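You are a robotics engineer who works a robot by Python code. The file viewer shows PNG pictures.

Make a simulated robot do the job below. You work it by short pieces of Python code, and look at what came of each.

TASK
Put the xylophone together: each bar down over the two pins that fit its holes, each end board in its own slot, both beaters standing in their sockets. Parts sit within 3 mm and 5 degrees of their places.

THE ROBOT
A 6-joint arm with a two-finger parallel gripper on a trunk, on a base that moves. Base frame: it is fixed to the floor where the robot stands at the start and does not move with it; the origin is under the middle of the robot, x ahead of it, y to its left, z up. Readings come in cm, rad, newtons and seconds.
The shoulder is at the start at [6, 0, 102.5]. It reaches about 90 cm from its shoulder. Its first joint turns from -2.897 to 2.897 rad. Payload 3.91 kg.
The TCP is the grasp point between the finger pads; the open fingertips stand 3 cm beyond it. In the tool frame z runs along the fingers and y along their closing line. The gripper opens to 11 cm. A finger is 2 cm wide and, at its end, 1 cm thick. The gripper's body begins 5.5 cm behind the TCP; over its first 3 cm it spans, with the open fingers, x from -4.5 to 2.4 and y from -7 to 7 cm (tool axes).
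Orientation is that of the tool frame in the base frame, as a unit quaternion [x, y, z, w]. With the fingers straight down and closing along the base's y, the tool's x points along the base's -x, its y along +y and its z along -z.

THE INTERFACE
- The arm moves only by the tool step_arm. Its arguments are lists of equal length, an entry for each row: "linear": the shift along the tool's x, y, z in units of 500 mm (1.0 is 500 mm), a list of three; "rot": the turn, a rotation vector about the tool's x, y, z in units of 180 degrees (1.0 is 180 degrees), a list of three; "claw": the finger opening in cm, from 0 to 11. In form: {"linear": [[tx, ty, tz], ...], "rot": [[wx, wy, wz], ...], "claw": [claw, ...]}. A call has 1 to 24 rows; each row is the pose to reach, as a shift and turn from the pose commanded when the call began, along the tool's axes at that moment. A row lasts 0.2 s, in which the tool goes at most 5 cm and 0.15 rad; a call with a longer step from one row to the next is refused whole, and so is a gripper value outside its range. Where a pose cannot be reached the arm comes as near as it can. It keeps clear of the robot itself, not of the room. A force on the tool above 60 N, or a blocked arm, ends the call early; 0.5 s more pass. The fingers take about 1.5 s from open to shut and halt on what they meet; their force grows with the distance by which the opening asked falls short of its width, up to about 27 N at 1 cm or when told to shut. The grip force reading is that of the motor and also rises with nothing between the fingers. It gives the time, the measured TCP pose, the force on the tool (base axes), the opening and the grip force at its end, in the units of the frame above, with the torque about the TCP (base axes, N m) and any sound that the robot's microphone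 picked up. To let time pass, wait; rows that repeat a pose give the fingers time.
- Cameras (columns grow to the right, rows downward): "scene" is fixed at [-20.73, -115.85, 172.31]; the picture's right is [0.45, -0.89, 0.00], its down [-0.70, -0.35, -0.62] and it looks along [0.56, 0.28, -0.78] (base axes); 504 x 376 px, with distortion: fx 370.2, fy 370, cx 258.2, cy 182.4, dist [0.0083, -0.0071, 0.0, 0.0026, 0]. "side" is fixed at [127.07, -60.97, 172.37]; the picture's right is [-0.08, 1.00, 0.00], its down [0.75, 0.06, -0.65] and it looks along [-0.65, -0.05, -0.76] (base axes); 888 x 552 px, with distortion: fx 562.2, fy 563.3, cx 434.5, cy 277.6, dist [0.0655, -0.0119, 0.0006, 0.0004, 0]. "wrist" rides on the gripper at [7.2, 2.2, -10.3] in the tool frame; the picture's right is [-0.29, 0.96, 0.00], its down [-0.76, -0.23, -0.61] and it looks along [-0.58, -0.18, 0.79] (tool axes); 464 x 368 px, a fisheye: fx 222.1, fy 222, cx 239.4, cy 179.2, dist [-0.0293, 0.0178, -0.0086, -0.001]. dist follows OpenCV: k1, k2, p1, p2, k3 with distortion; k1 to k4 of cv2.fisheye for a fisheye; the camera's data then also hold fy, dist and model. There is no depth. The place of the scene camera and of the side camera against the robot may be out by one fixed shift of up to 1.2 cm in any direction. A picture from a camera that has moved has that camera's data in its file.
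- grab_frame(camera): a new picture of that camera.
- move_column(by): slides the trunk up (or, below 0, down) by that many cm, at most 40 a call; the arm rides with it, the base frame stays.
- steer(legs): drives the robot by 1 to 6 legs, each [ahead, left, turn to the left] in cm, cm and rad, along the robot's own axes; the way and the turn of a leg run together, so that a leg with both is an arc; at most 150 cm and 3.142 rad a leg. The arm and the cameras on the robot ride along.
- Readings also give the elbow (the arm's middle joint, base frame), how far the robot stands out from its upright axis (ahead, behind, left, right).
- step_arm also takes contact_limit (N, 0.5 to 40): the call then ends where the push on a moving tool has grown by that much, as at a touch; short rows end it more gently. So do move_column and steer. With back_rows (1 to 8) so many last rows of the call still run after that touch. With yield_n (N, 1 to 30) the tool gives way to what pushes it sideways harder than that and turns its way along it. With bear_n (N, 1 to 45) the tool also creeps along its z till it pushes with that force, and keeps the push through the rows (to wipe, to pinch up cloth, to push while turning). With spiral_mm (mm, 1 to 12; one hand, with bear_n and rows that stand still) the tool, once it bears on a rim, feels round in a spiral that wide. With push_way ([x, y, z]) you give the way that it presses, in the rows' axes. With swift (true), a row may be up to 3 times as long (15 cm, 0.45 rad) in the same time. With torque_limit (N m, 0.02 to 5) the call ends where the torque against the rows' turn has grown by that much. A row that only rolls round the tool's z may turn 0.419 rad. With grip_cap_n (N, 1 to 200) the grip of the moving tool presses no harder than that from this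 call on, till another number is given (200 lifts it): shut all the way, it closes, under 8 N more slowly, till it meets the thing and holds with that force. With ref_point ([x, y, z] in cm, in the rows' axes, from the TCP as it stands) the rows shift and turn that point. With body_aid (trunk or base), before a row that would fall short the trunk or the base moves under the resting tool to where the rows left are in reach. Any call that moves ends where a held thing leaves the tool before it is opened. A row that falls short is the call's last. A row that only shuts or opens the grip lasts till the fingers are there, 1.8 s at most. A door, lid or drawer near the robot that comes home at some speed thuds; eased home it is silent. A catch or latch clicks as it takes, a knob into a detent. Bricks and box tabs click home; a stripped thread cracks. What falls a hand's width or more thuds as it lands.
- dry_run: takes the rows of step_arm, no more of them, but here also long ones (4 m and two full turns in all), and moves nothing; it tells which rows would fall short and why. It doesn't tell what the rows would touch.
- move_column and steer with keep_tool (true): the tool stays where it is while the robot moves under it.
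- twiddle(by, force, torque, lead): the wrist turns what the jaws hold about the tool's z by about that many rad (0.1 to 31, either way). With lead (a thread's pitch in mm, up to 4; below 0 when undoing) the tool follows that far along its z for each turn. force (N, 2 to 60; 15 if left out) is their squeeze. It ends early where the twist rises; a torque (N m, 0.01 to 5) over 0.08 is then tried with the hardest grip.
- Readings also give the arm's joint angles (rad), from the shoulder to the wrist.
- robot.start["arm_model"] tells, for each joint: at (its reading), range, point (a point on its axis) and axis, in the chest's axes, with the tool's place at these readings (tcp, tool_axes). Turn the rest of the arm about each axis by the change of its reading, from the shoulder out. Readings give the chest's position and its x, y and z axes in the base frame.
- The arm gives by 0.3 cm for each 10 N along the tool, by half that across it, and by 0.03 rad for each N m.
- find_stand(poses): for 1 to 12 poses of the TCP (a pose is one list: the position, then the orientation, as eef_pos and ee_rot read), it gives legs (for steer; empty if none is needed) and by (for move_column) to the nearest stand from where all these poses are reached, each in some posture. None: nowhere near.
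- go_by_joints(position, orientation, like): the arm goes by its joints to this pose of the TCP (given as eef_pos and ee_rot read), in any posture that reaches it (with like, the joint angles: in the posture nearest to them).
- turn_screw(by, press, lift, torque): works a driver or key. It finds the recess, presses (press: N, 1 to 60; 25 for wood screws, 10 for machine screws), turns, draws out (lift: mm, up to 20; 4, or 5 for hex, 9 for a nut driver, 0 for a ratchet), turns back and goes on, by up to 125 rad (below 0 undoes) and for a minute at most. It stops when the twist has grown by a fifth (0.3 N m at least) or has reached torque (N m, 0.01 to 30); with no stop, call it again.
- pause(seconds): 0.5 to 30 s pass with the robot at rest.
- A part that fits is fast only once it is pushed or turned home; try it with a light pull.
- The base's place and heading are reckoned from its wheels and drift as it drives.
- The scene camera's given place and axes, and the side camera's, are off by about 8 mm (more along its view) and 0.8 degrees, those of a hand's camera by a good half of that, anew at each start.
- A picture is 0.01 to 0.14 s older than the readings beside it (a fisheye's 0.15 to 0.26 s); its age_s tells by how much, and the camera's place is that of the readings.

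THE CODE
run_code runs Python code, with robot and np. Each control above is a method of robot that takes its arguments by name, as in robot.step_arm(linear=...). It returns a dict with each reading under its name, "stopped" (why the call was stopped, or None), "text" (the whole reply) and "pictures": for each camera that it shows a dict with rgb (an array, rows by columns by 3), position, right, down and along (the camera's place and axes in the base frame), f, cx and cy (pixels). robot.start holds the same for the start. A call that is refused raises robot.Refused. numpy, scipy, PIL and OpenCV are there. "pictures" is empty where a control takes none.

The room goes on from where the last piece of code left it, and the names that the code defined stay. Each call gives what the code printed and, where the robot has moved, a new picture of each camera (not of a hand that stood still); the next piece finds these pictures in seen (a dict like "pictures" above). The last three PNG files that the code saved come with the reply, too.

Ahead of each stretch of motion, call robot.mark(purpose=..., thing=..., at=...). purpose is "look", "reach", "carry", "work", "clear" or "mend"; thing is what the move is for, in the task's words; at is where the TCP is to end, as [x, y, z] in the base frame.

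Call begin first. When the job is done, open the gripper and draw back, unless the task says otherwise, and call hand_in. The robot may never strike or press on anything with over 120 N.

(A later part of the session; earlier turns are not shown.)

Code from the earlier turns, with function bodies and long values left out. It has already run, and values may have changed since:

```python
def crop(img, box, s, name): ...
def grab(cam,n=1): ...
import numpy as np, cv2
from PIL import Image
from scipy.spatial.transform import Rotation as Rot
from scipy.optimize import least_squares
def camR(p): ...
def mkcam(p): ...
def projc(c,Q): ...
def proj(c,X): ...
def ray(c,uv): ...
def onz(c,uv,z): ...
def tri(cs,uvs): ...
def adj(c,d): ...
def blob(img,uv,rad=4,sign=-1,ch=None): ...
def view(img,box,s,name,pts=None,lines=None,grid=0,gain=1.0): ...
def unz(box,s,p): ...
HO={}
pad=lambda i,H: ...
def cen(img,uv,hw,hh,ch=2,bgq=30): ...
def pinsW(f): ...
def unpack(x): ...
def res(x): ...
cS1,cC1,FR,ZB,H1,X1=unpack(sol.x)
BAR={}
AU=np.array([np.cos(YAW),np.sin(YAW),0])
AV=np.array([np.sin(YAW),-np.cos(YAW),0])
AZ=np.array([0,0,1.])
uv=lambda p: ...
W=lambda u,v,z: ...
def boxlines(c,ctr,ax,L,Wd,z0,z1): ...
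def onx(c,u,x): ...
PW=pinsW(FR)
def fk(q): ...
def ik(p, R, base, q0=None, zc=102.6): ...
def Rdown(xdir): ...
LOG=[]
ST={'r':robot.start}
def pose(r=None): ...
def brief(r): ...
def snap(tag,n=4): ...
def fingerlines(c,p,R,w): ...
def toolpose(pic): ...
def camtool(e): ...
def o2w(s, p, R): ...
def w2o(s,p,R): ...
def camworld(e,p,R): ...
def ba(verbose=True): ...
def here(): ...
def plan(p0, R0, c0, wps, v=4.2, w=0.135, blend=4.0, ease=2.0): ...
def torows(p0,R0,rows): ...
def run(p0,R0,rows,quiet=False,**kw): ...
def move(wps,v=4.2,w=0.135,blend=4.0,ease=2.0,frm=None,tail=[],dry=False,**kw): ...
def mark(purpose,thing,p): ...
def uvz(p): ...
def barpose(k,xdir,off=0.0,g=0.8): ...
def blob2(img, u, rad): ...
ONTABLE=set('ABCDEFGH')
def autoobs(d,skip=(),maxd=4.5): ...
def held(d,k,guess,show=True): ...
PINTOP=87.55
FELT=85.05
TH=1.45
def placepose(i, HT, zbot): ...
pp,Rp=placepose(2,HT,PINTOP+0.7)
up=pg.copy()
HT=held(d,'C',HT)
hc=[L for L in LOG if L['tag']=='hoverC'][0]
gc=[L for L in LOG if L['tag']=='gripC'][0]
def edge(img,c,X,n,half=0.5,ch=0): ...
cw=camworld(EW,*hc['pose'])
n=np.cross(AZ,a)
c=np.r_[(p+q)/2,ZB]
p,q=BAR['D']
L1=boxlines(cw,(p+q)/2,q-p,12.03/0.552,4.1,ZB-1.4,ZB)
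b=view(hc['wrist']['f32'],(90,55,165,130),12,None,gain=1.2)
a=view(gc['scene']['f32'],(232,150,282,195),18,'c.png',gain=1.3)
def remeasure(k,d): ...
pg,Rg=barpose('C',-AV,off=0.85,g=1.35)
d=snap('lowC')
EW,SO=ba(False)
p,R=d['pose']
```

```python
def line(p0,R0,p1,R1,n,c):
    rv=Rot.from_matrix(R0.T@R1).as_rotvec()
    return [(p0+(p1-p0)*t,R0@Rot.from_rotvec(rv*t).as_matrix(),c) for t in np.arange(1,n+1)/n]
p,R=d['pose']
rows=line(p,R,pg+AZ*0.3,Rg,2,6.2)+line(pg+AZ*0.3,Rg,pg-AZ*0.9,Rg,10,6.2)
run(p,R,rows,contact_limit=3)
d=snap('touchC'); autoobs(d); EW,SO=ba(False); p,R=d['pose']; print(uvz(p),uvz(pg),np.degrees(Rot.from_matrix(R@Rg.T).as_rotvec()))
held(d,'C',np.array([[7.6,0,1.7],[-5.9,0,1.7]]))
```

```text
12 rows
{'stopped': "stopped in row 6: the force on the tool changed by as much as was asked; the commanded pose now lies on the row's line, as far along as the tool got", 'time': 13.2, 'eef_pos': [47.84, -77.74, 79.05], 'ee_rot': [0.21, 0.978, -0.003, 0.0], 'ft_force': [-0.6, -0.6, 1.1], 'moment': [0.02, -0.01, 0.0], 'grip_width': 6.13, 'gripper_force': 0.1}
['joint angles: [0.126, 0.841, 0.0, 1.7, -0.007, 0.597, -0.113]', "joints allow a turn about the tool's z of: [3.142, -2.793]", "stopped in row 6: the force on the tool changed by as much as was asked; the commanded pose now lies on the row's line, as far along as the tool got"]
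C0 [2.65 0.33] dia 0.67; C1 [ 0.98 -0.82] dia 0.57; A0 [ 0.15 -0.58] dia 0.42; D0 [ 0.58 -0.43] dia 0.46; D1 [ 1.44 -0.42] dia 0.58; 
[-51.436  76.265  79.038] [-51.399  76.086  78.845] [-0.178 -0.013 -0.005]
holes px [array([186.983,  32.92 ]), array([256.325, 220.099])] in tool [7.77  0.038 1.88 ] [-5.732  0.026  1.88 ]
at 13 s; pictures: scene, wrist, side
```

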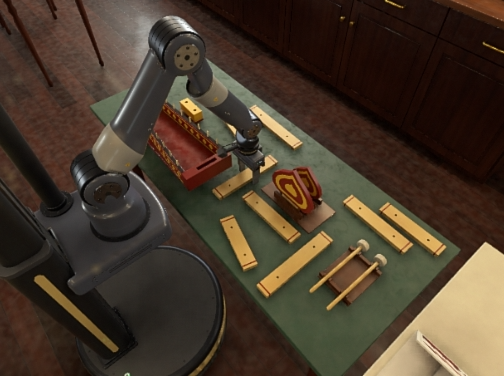

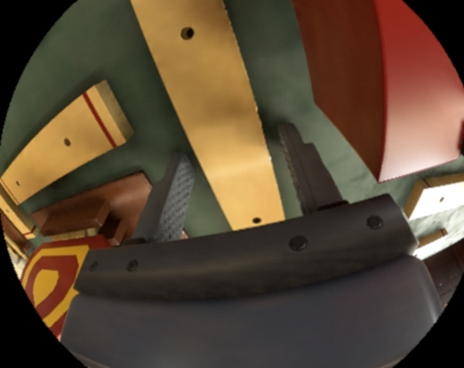

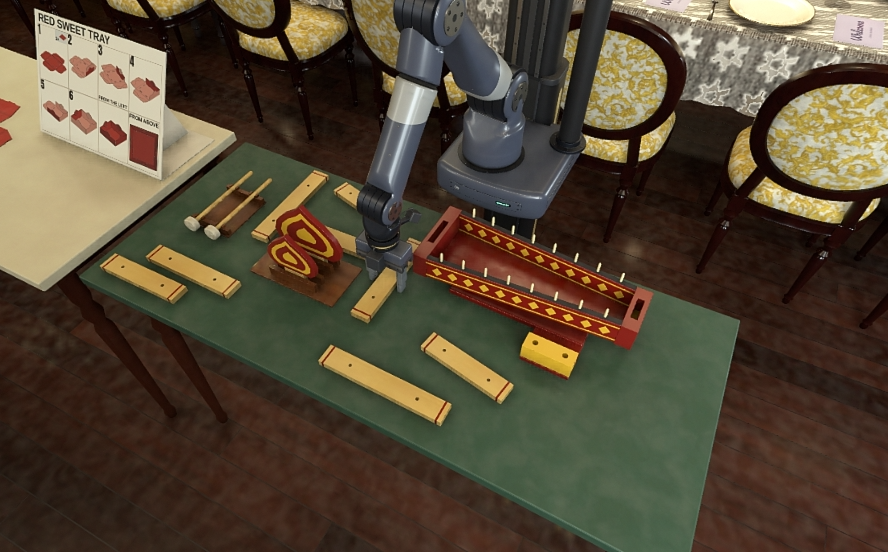

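```python
p,R=d['pose']; p1=p+AZ*0.05
r=run(p,R,[(p1,R,6.2),(p1,R,0)])
rows=plan(p1,R,0,[(p1+AZ*2,R,0)],v=0.7,ease=1.5)
r=run(p1,R,rows)
d=snap('liftC'); autoobs(d,skip='C'); EW,SO=ba(False); p,R=d['pose']; print(uvz(p),np.degrees(Rot.from_matrix(R@Rg.T).as_rotvec()))
HT=held(d,'C',np.array([[7.7,0,1.9],[-5.8,0,1.9]]))
view(d['side']['f32'],(335,215,445,330),9,'b.png',gain=1.2)
```

```text
2 rows
{'stopped': None, 'time': 14.3, 'eef_pos': [47.78, -77.62, 79.12], 'ee_rot': [0.21, 0.978, -0.002, 0.001], 'ft_force': [-0.1, -0.3, 1.9], 'moment': [-0.07, 0.03, -0.04], 'grip_width': 4.14, 'gripper_force': 26.7}
['joint angles: [0.127, 0.838, 0.0, 1.703, 0.0, 0.595, -0.119]', "joints allow a turn about the tool's z of: [3.142, -2.793]"]
5 rows
{'stopped': None, 'time': 15.7, 'eef_pos': [47.7, -77.68, 81.14], 'ee_rot': [0.21, 0.978, -0.001, 0.001], 'ft_force': [0.9, 0.4, -1.1], 'moment': [0.02, -0.04, -0.02], 'grip_width': 4.14, 'gripper_force': 26.3}
['joint angles: [0.129, 0.787, 0.0, 1.705, 0.002, 0.646, -0.124]', "joints allow a turn about the tool's z of: [3.142, -2.793]"]
A0 [0.28 0.22] dia 0.42; D0 [-0.11  0.1 ] dia 0.46; D1 [-0.01  0.48] dia 0.59; 
[-51.366  76.145  81.105] [ 0.032 -0.155 -0.02 ]
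holes px [array([186.159,  34.705]), array([255.547, 220.294])] in tool [ 7.701 -0.043  1.937] [-5.801 -0.049  1.937]
at 16 s; pictures: scene, wrist, side, b.png
```

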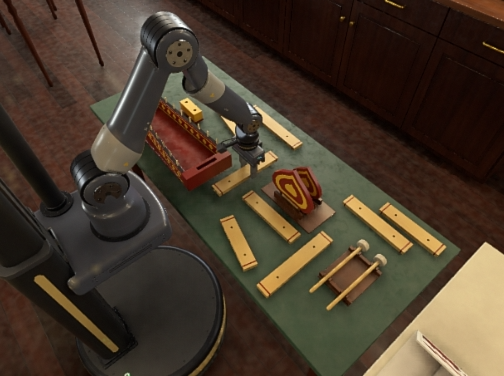

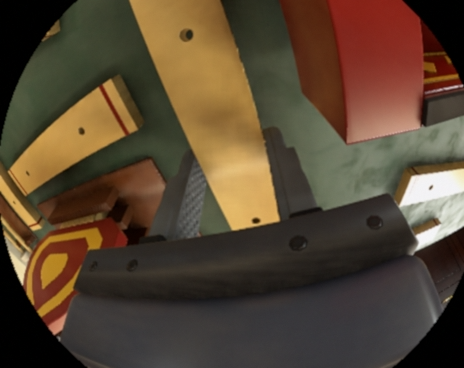

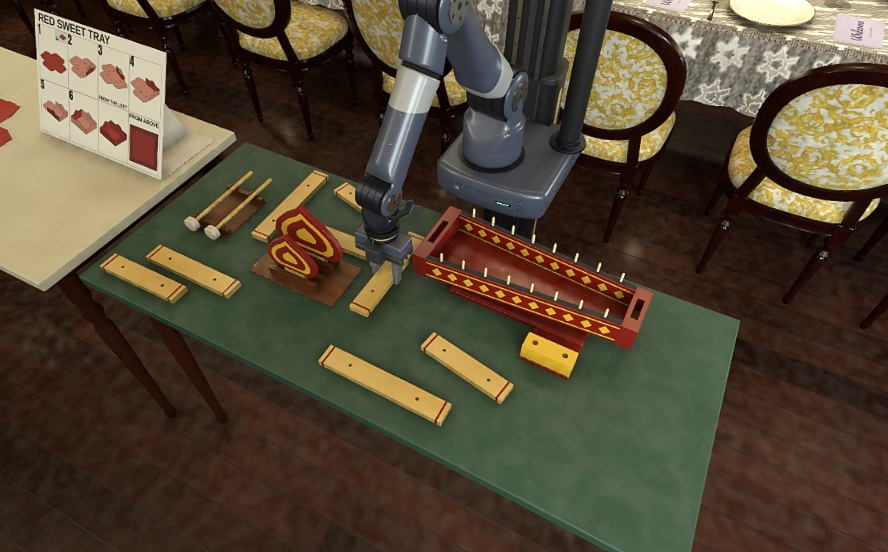

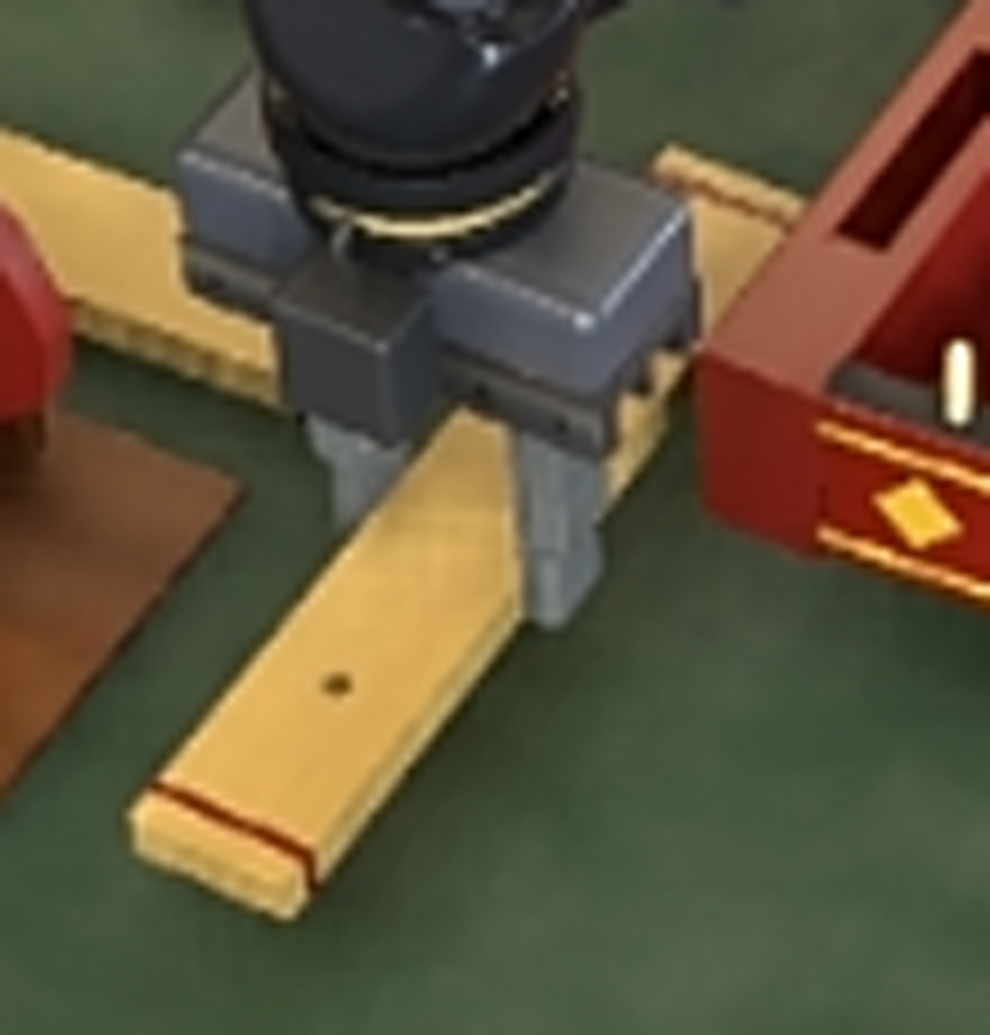

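```python
TH=1.25
pp,Rp=placepose(2,HT,PINTOP+0.7); print(uvz(pp))
mark('carry','bar for the third pair of pins',pp)
ONTABLE.discard('C')
up=p.copy(); up[2]=pp[2]+2
move([(up,R,0),(pp+AZ*2,Rp,0),(pp,Rp,0)],frm=(p,R),blend=[3,2],v=3.0,ease=3)
d=snap('overC2'); HT=held(d,'C',HT); p,R=here(); print(p-pp,np.degrees(Rot.from_matrix(R@Rp.T).as_rotvec()))
cw=camworld(EW,p,R)
view(d['wrist']['f32'],(0,0,464,260),4,'a.png',pts=proj(cw,np.vstack([PW+AZ*1.25,PW-AZ*1.25])))
view(d['side']['f32'],(425,195,575,315),9,'b.png',gain=1.2)
view(d['scene']['f32'],(125,90,245,190),10,'c.png',gain=1.2)
```

```text
[-30.554  65.756  91.437]
15 rows
{'stopped': None, 'time': 19.0, 'eef_pos': [46.8, -54.28, 91.47], 'ee_rot': [0.21, 0.978, -0.001, 0.001], 'ft_force': [-0.1, 0.1, -1.2], 'moment': [-0.02, -0.03, 0.01], 'grip_width': 4.14, 'gripper_force': 26.0}
['joint angles: [-0.469, 0.419, 0.0, 1.897, -0.002, 0.822, 0.476]', "joints allow a turn about the tool's z of: [2.443, -3.491]"]
holes px [array([185.996,  34.744]), array([255.698, 220.36 ])] in tool [ 7.702 -0.049  1.927] [-5.8   -0.037  1.927]
[-0.044  0.173  0.129] [ 0.105 -0.222  0.059]
at 19 s; pictures: scene, wrist, side, a.png, b.png, c.png
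```

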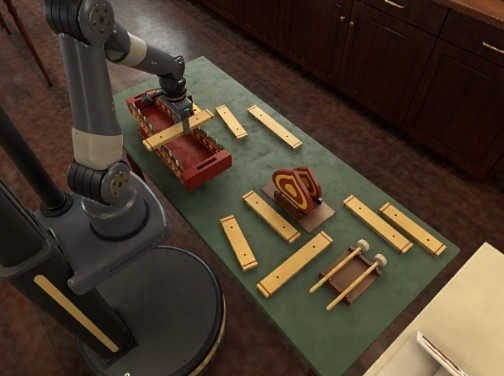

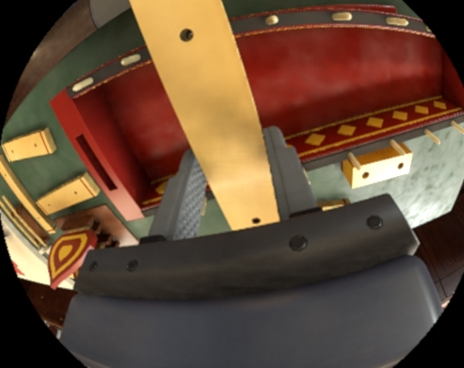

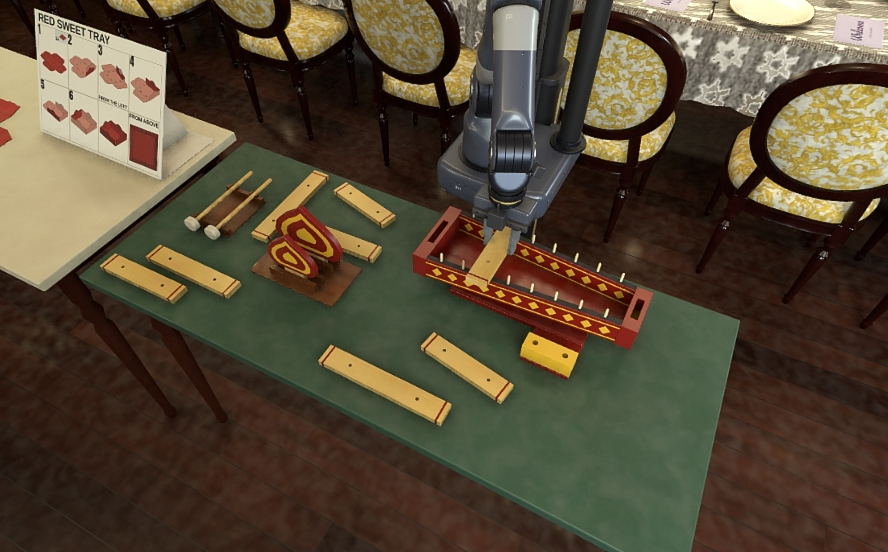

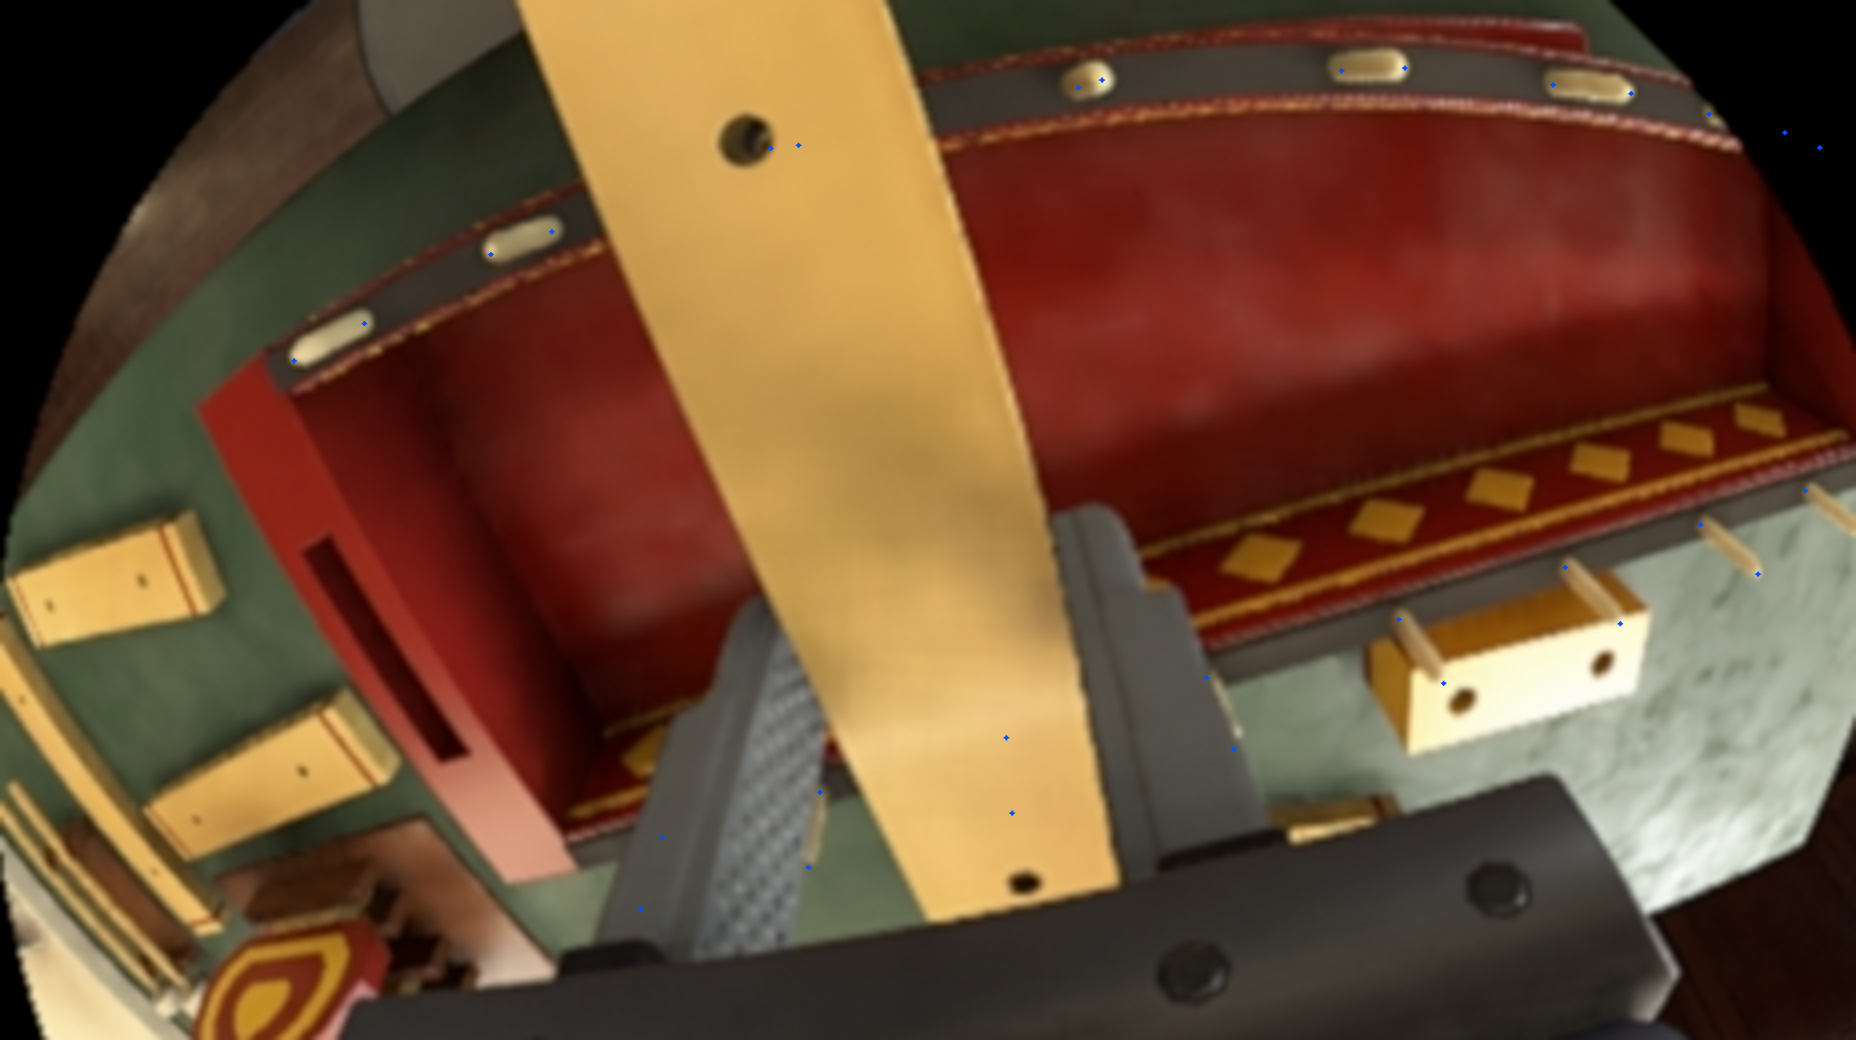

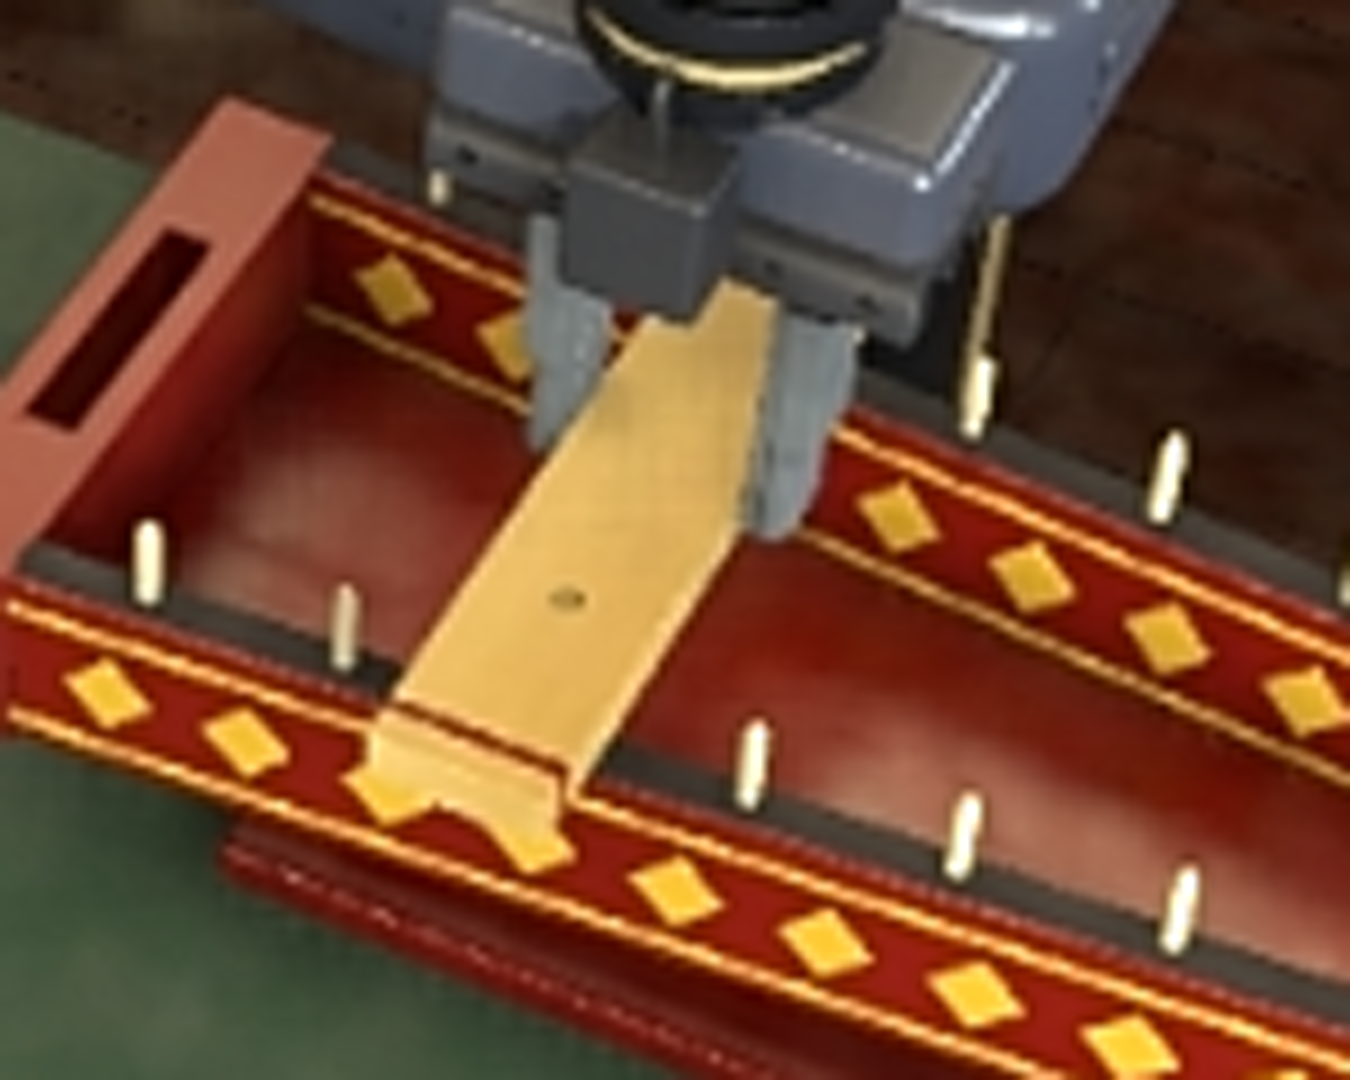

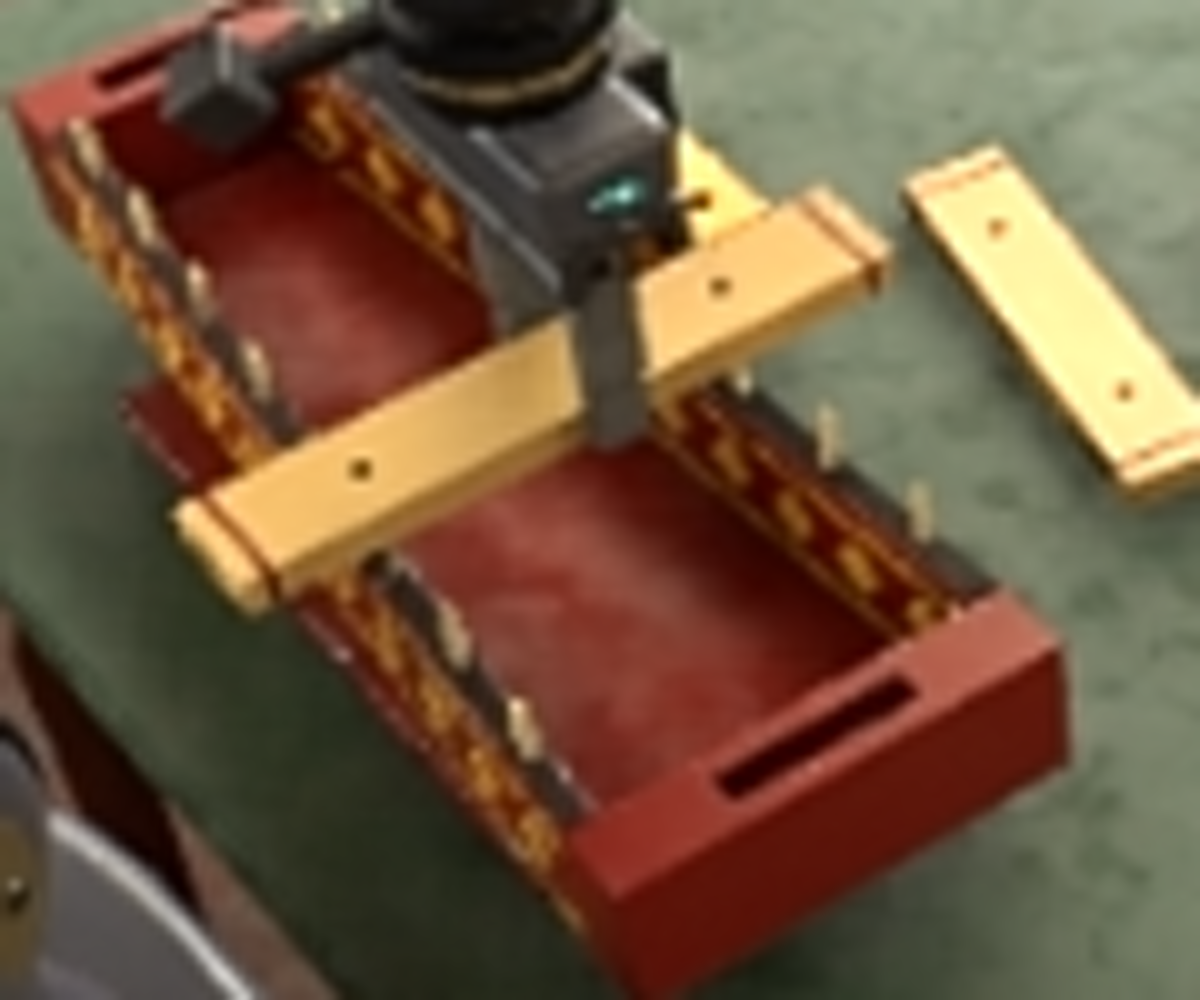

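```python
def pinmask(c,P,x0,y0,R,S=4):
    t=np.linspace(0,2*np.pi,20,endpoint=False); pts=[]
    for z,rd in ((FELT,0.24),(PINTOP-0.35,0.24),(PINTOP,0.12)): pts.append(np.c_[P[0]+rd*np.cos(t),P[1]+rd*np.sin(t),np.full(20,z)])
    U=proj(c,np.vstack(pts)); h=cv2.convexHull((((U-[x0-R,y0-R]+0.5)*S-0.5)*16).astype(np.int32))
    m=np.zeros(((2*R+1)*S,(2*R+1)*S),np.uint8); cv2.fillConvexPoly(m,h,255,cv2.LINE_AA,4); return m.astype(np.float32)/255
def pinobs(d,idx,cw=None,verbose=True):
    if cw is None: cw=camworld(EW,*o2w(SO[d['stand']],*toolpose(d['wrist'])))
    g=d['wrist']['f32'][...,1].astype(np.float32); out=[]; S=4; R=24; M=4*S
    for i in idx:
        u=proj(cw,PW[i])[0]; x0,y0=int(round(u[0])),int(round(u[1]))
        if np.hypot(*(u-[239,179]))>228 or not(5<u[1]<240): continue
        w=cv2.resize(cv2.getRectSubPix(g,(2*R+1,2*R+1),(x0,y0)),None,fx=S,fy=S,interpolation=cv2.INTER_CUBIC)
        m=cv2.GaussianBlur(pinmask(cw,PW[i],x0,y0,R),(0,0),3.0); roi=cv2.dilate((m>0.5).astype(np.uint8),np.ones((17,17),np.uint8))
        ys,xs=np.nonzero(roi); ya,yb,xa,xb=ys.min(),ys.max()+1,xs.min(),xs.max()+1
        if ya<M or xa<M or yb>w.shape[0]-M or xb>w.shape[1]-M: continue
        w=np.minimum(w,np.percentile(w[m>0.8],35))
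        cc=cv2.matchTemplate(w[ya-M:yb+M,xa-M:xb+M],m[ya:yb,xa:xb],cv2.TM_CCOEFF_NORMED,mask=roi[ya:yb,xa:xb].astype(np.float32))
        cc=np.nan_to_num(cc,nan=0,posinf=0,neginf=0); j=np.unravel_index(cc.argmax(),cc.shape); sh=(np.array([j[1],j[0]])-M)/S
        if verbose: print('pin',i,sh,round(float(cc.max()),2),end='; ')
        if cc.max()>0.75 and np.abs(sh).max()<3.9: out.append((PW[i],u+sh))
    if verbose: print()
    return out
def addobs(d,lst):
    X=[a for a,b in lst]; U=[b for a,b in lst]
    if 'obs' in d: X+=list(d['obs'][0]); U+=list(d['obs'][1])
    d['obs']=(np.array(X),np.array(U))
autoobs(d); addobs(d,pinobs(d,[0,1,3,4,5,12,13,14]))
EW,SO=ba()
def holecheck(d,i,HT):
    p,R=d['pose']; Hw=p+HT@R.T; out=[]
    print('wrist: hole-pin (u,v), z',[ (uv(Hw[j])-uv(PW[i+8*j])).round(3) for j in (0,1)],Hw[:,2])
    for j in (0,1):
        for nm,c in (('side',cS1),('scene',cC1)):
            if nm=='side' and j==0: continue
            u=proj(c,Hw[j])[0]; b=blob(d[nm]['f32'],u,2.6)
            X=onz(c,b,Hw[j,2])[0]; print(' ',nm,j,'px',(b-u).round(2),'hole-pin',(uv(X)-uv(PW[i+8*j])).round(3))
    return Hw
Hw=holecheck(d,2,HT)
p,R=d['pose']; cw=camworld(EW,p,R); print('residuals',(proj(cw,d['obs'][0])-d['obs'][1]).T)
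view(d['wrist']['f32'],(60,0,420,110),5,'a.png',pts=proj(cw,np.vstack([PW+AZ*1.25,PW-AZ*1.25])))
```

```text
D0 [ 0.03 -0.63] dia 0.58; D1 [ 0.27 -0.28] dia 0.52; E0 [ 0.63 -0.62] dia 0.58; E1 [ 0.52 -0.72] dia 0.57; sock0 [ 0.06 -0.24] dia 0.89; sock1 [ 0.15 -0.14] dia 0.86; 
pin 0 [-0.25 -0.5 ] 0.99; pin 1 [-0.5  -0.75] 0.99; pin 3 [ 0.5  -0.75] 0.91; pin 4 [ 0.5 -0.5] 0.9; pin 5 [ 0.75 -0.25] 0.92; pin 12 [ 0.75 -0.25] 0.57; pin 13 [1.   0.25] 0.69; pin 14 [1.75 0.5 ] 0.31; 
tips [ 0.083 -0.766  1.254 -0.017 -0.11  -0.135 -0.367  0.185]
stand1 15 rms 0.17 n [-0.019 -0.043 -0.001] [ 0.     0.069 -0.046] [-0.719 -0.03  -0.61  -0.673 -0.253 -0.93  -0.039 -1.338]
hoverC 6 rms 0.12 n [0.077 0.014 0.003] [ 0.013 -0.068  0.014] []
gripC 3 rms 0.13 n [-0.065  0.04  -0.016] [-0.012  0.014  0.02 ] []
overC 8 rms 0.19 n [ 0.024 -0.01  -0.093] [ 0.071  0.016 -0.05 ] []
lowC 5 rms 0.15 n [0.037 0.064 0.065] [-0.012 -0.023  0.049] []
touchC 5 rms 0.17 n [-0.047 -0.04   0.077] [ 0.018 -0.016  0.02 ] []
liftC 3 rms 0.1 n [-0.011  0.002 -0.023] [-0.002  0.002 -0.01 ] []
overC2 11 rms 0.21 n [ 0.009 -0.017 -0.007] [-0.137 -0.005  0.02 ] []
mount [-0.278  0.169  0.923] [-0.596  0.485 -0.131]
stand 1 [ 0.654 -0.494 -0.044] [0.046 0.006 0.167]
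wrist: hole-pin (u,v), z [array([ 0.127, -0.079]), array([ 0.151, -0.064])] [89.587 89.642]
  scene 0 px [0.   0.17] hole-pin [ 0.057 -0.118]
  side 1 px [0.62 0.4 ] hole-pin [ 0.301 -0.027]
  scene 1 px [-0.13  0.19] hole-pin [ 0.099 -0.149]
residuals [[ 0.126  0.383 -0.243  0.012 -0.089  0.07  -0.195 -0.513 -0.426  0.236  0.209]
 [-0.046  0.156  0.106 -0.031 -0.107  0.006 -0.326  0.034  0.134  0.062  0.041]]
at 19 s; pictures: a.png
```

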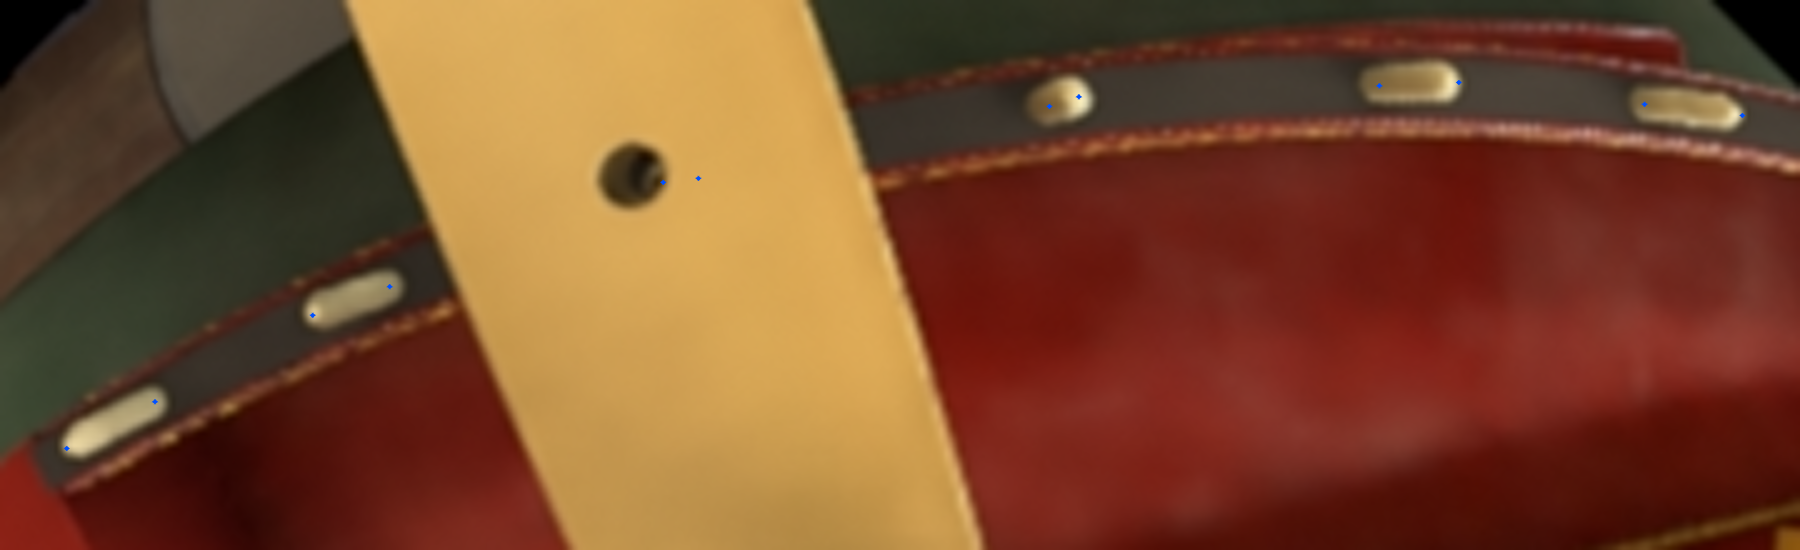

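```python
def lower(d,i,HT,zend,corr=(0,0),lim=4,step=0.35):
    p,R=d['pose']; pt,Rt=placepose(i,HT,PINTOP+0.3); pt=pt+W(corr[0],corr[1],0)
    pe=pt.copy(); pe[2]+=zend-(PINTOP+0.3); pm=pt-AZ*0.8
    rows=line(p,R,pt,Rt,2,0)+line(pt,Rt,pm,Rt,4,0)+line(pm,Rt,pe,Rt,int(np.ceil((pm[2]-pe[2])/step)),0)
    return run(p,R,rows,contact_limit=lim)
r=lower(d,2,HT,FELT-0.3)
d=snap('downC'); autoobs(d); addobs(d,pinobs(d,[0,1,3,4,5,12,13,14])); EW,SO=ba(False)
p,R=d['pose']; print(uvz(p),'bar top',(p+HT@R.T)[:,2])
view(d['wrist']['f32'],(0,0,464,260),4,'a.png')
view(d['side']['f32'],(425,195,575,315),9,'b.png',gain=1.2)
```

```text
13 rows
{'stopped': "stopped in row 13: the force on the tool changed by as much as was asked; the commanded pose now lies on the row's line, as far along as the tool got", 'time': 22.1, 'eef_pos': [46.89, -54.51, 88.41], 'ee_rot': [0.211, 0.977, -0.003, -0.001], 'ft_force': [0.7, -0.4, -0.5], 'moment': [0.01, -0.04, 0.03], 'grip_width': 4.14, 'gripper_force': 27.2}
['joint angles: [-0.464, 0.496, 0.0, 1.915, -0.007, 0.737, 0.476]', "joints allow a turn about the tool's z of: [2.443, -3.491]", "stopped in row 13: the force on the tool changed by as much as was asked; the commanded pose now lies on the row's line, as far along as the tool got"]
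D0 [-0.03  0.24] dia 0.63; D1 [0.04 0.42] dia 0.51; E1 [0.26 0.36] dia 0.5; sock1 [-0.97 -0.41] dia 0.81; 
pin 0 [-1.  1.] 0.98; pin 1 [-2.25  1.5 ] 0.95; pin 3 [-2.75  0.25] 0.93; pin 4 [-2.   -0.25] 0.89; pin 12 [-0.5  0. ] 0.45; pin 13 [-0.25  0.  ] 0.41; pin 14 [0.25 0.  ] 0.26; 
[-30.628  65.827  88.352] bar top [86.442 86.412]
at 22 s; pictures: scene, wrist, side, a.png, b.png
```

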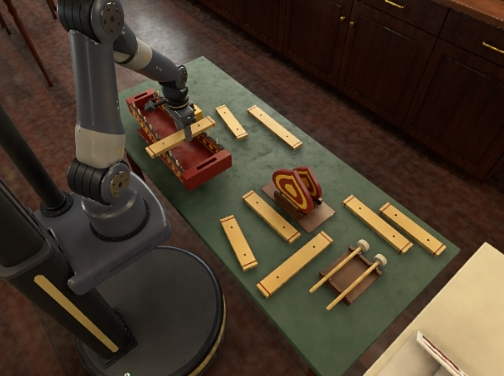

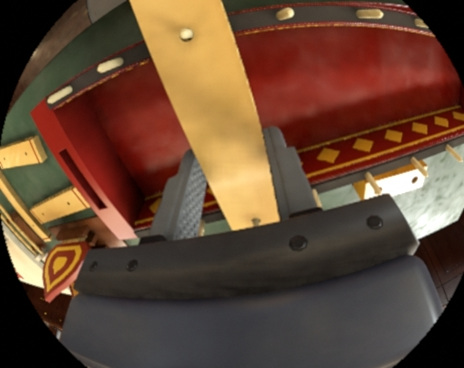

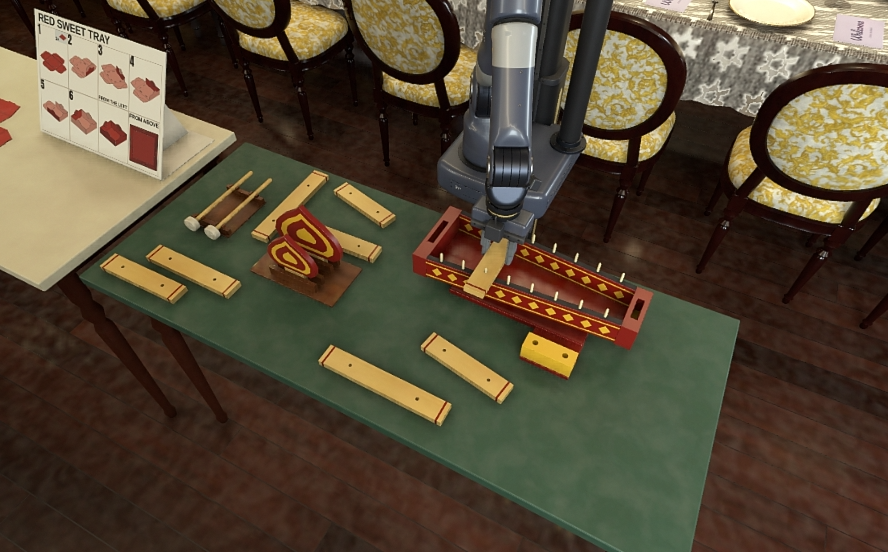

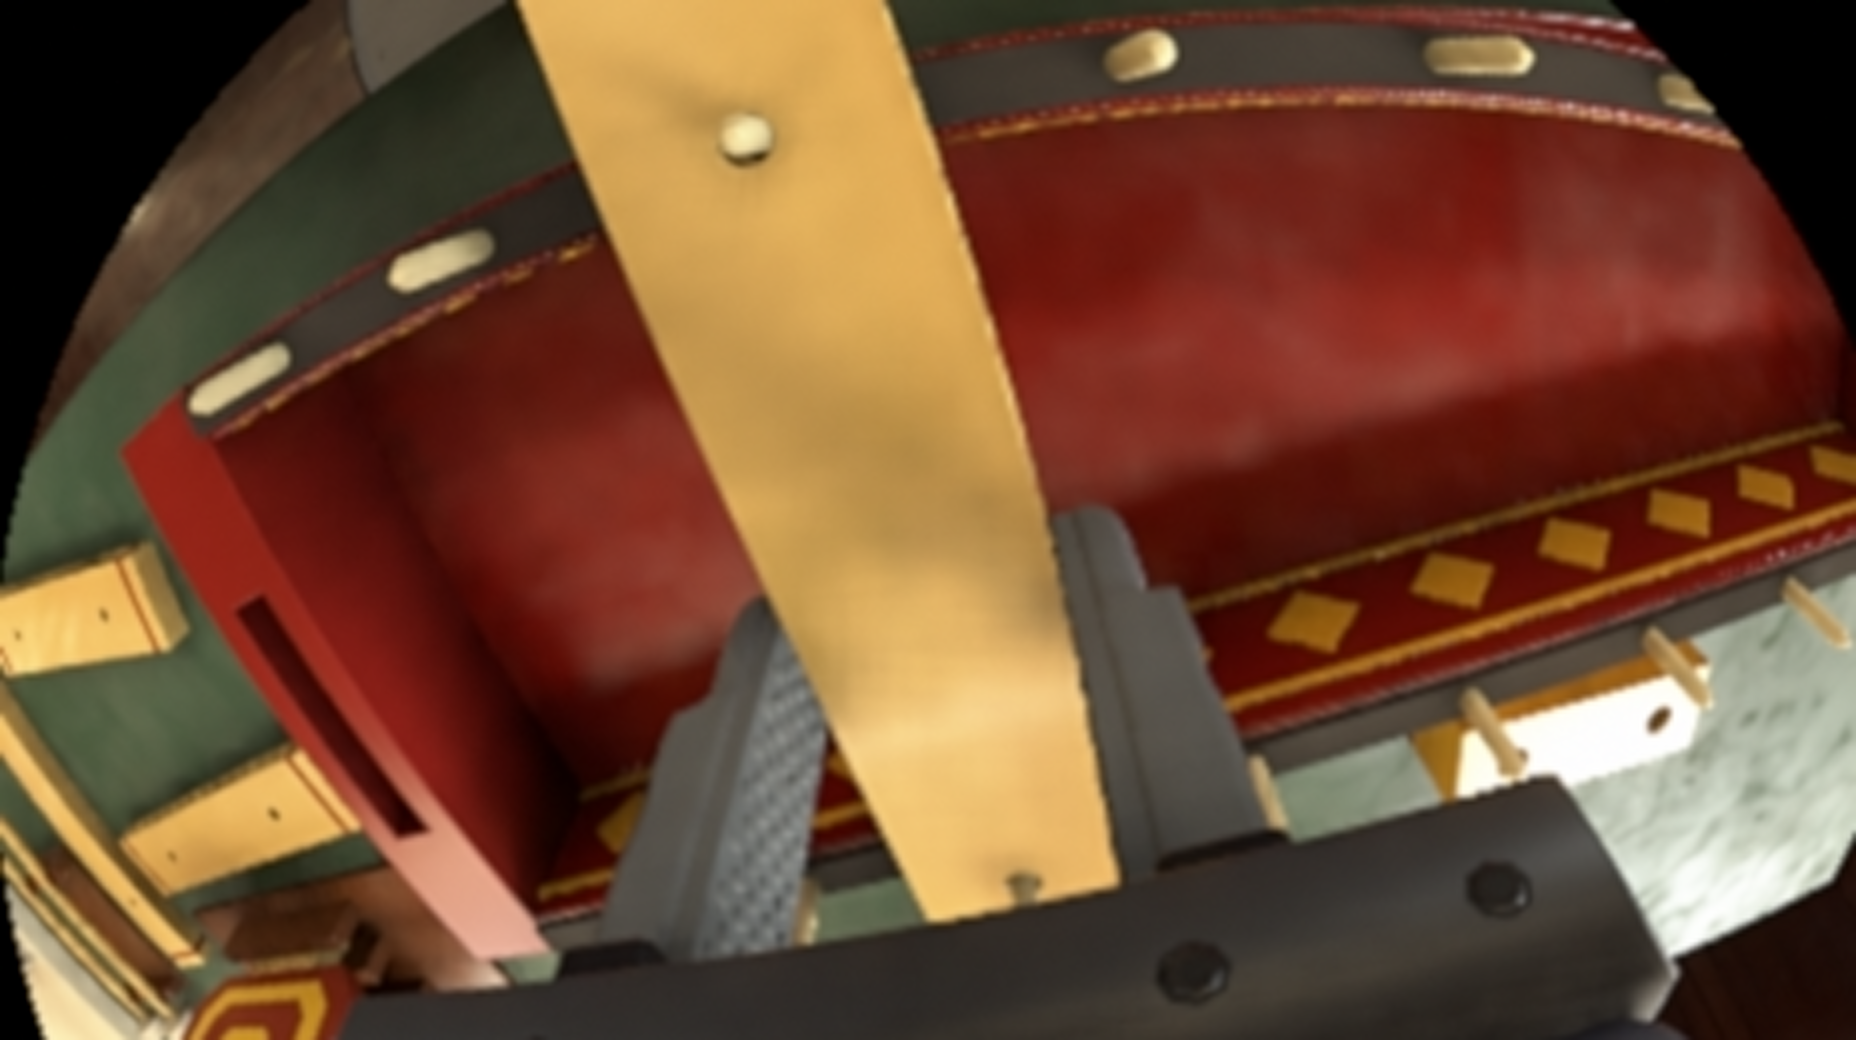

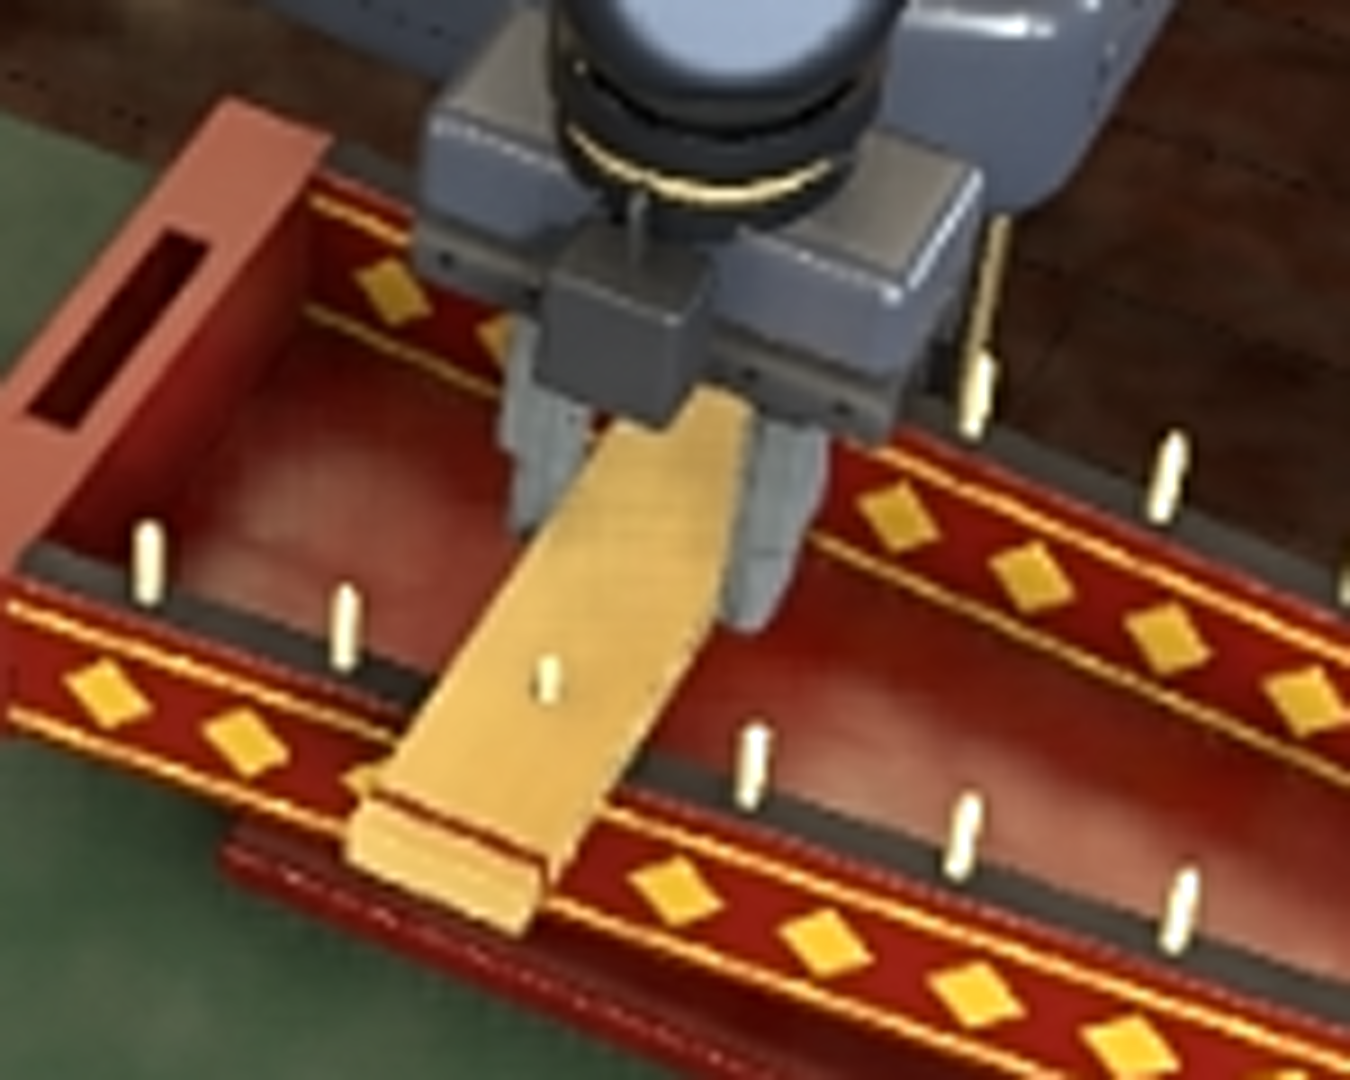

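```python
def pnp(d,sp=0.12,sr=0.003,verbose=True):
    p0,R0=o2w(SO[d['stand']],*toolpose(d['wrist']))
    if 'obs' not in d: d['pose']=(p0,R0); return d['pose']
    def f(n):
        q=proj(camworld(EW,p0+n[:3],Rot.from_rotvec(n[3:]).as_matrix()@R0),d['obs'][0])-d['obs'][1]
        return np.r_[q.ravel()/0.3,n[:3]/sp,n[3:]/sr]
    s=least_squares(f,np.zeros(6),loss='soft_l1',x_scale='jac'); n=s.x
    d['pose']=(p0+n[:3],Rot.from_rotvec(n[3:]).as_matrix()@R0)
    if verbose: print('pnp',len(d['obs'][0]),'pts rms',(s.fun[:-6]*0.3).std().round(2),'shift',uvz(n[:3]),np.degrees(n[3:]),'at',uvz(d['pose'][0]))
    return d['pose']
NAME={'B':'longest bar, first pins','F':'bar for the second pins','C':'bar for the third pins','G':'bar for the fourth pins','D':'bar for the fifth pins','H':'bar for the sixth pins','A':'bar for the seventh pins','E':'shortest bar, last pins'}
IDX={k:i for i,k in enumerate('BFCGDHAE')}
G=1.08; FELT=85.15; TH=1.25
def release_and_approach(prev,k,xdir,via=None,zt=94.0,op=6.2,open1=6.2,hov=3.0,off=0.0):
    p,R=LOG[-1]['pose']; pg,Rg=barpose(k,xdir,off=off,g=G)
    up=p.copy(); up[2]=zt
    mark('clear',NAME[prev],up)
    run(p,R,[(p,R,open1)],quiet=True)
    mark('reach',NAME[k],pg)
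    ov=pg.copy(); ov[2]=min(zt,pg[2]+hov+8)
    Rm=lambda t:R@Rot.from_rotvec(Rot.from_matrix(R.T@Rg).as_rotvec()*t).as_matrix()
    wps=[(up,R,op)]+[(q,Rm(t),op) for q,t in (via or [])]+[(ov,Rg,op),(pg+AZ*hov,Rg,op)]
    move(wps,frm=(p,R),blend=[2.5]+[8]*len(via or [])+[4],v=4.5,w=0.142)
    return pg,Rg
def lookbar(k,pg,Rg):
    d=snap('hover'+k); autoobs(d); p,R=pnp(d)
    g=np.array([R.T@(np.r_[q,ZB]-p) for q in BAR[k]]); g=g[np.argsort(-g[:,0])]
    Hh=held(d,k,g); print('model',g[0],g[1])
    print('to go',uvz(pg-p),np.degrees(Rot.from_matrix(Rg@R.T).as_rotvec()))
    return d
pnp(LOG[-1])
pg,Rg=release_and_approach('C','B',AU,via=[(W(-34,80,94),0.45)])
d=lookbar('B',pg,Rg)
```

```text
pnp 8 pts rms 0.21 shift [ 0.108 -0.019  0.009] [-0.031 -0.081 -0.094] at [-30.627  65.825  88.353]
16 rows
{'stopped': None, 'time': 26.3, 'eef_pos': [72.9, -75.45, 82.33], 'ee_rot': [0.839, 0.544, 0.0, -0.002], 'ft_force': [-0.6, -0.3, 0.6], 'moment': [-0.01, -0.01, -0.04], 'grip_width': 6.21, 'gripper_force': 0.0}
['joint angles: [-0.106, 1.232, 0.0, 0.696, 0.003, 1.215, 1.682]', "joints allow a turn about the tool's z of: [1.222, -4.712]"]
A0 [-0.89  2.35] dia 0.59; B0 [-1.05  1.99] dia 0.56; B1 [-1.94  2.22] dia 0.67; 
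pnp 3 pts rms 0.07 shift [ 0.103  0.137 -0.101] [ 0.049 -0.014 -0.06 ] at [-38.816  98.322  82.175]
holes px [array([196.205,  36.867]), array([256.406, 206.766])] in tool [ 7.532 -0.153  4.944] [-7.385 -0.162  4.944]
model [ 7.528 -0.162  5.004] [-7.388 -0.159  4.959]
to go [ 0.085 -0.186 -3.06 ] [-0.277 -0.195  0.011]
at 26 s; pictures: scene, wrist, side
```

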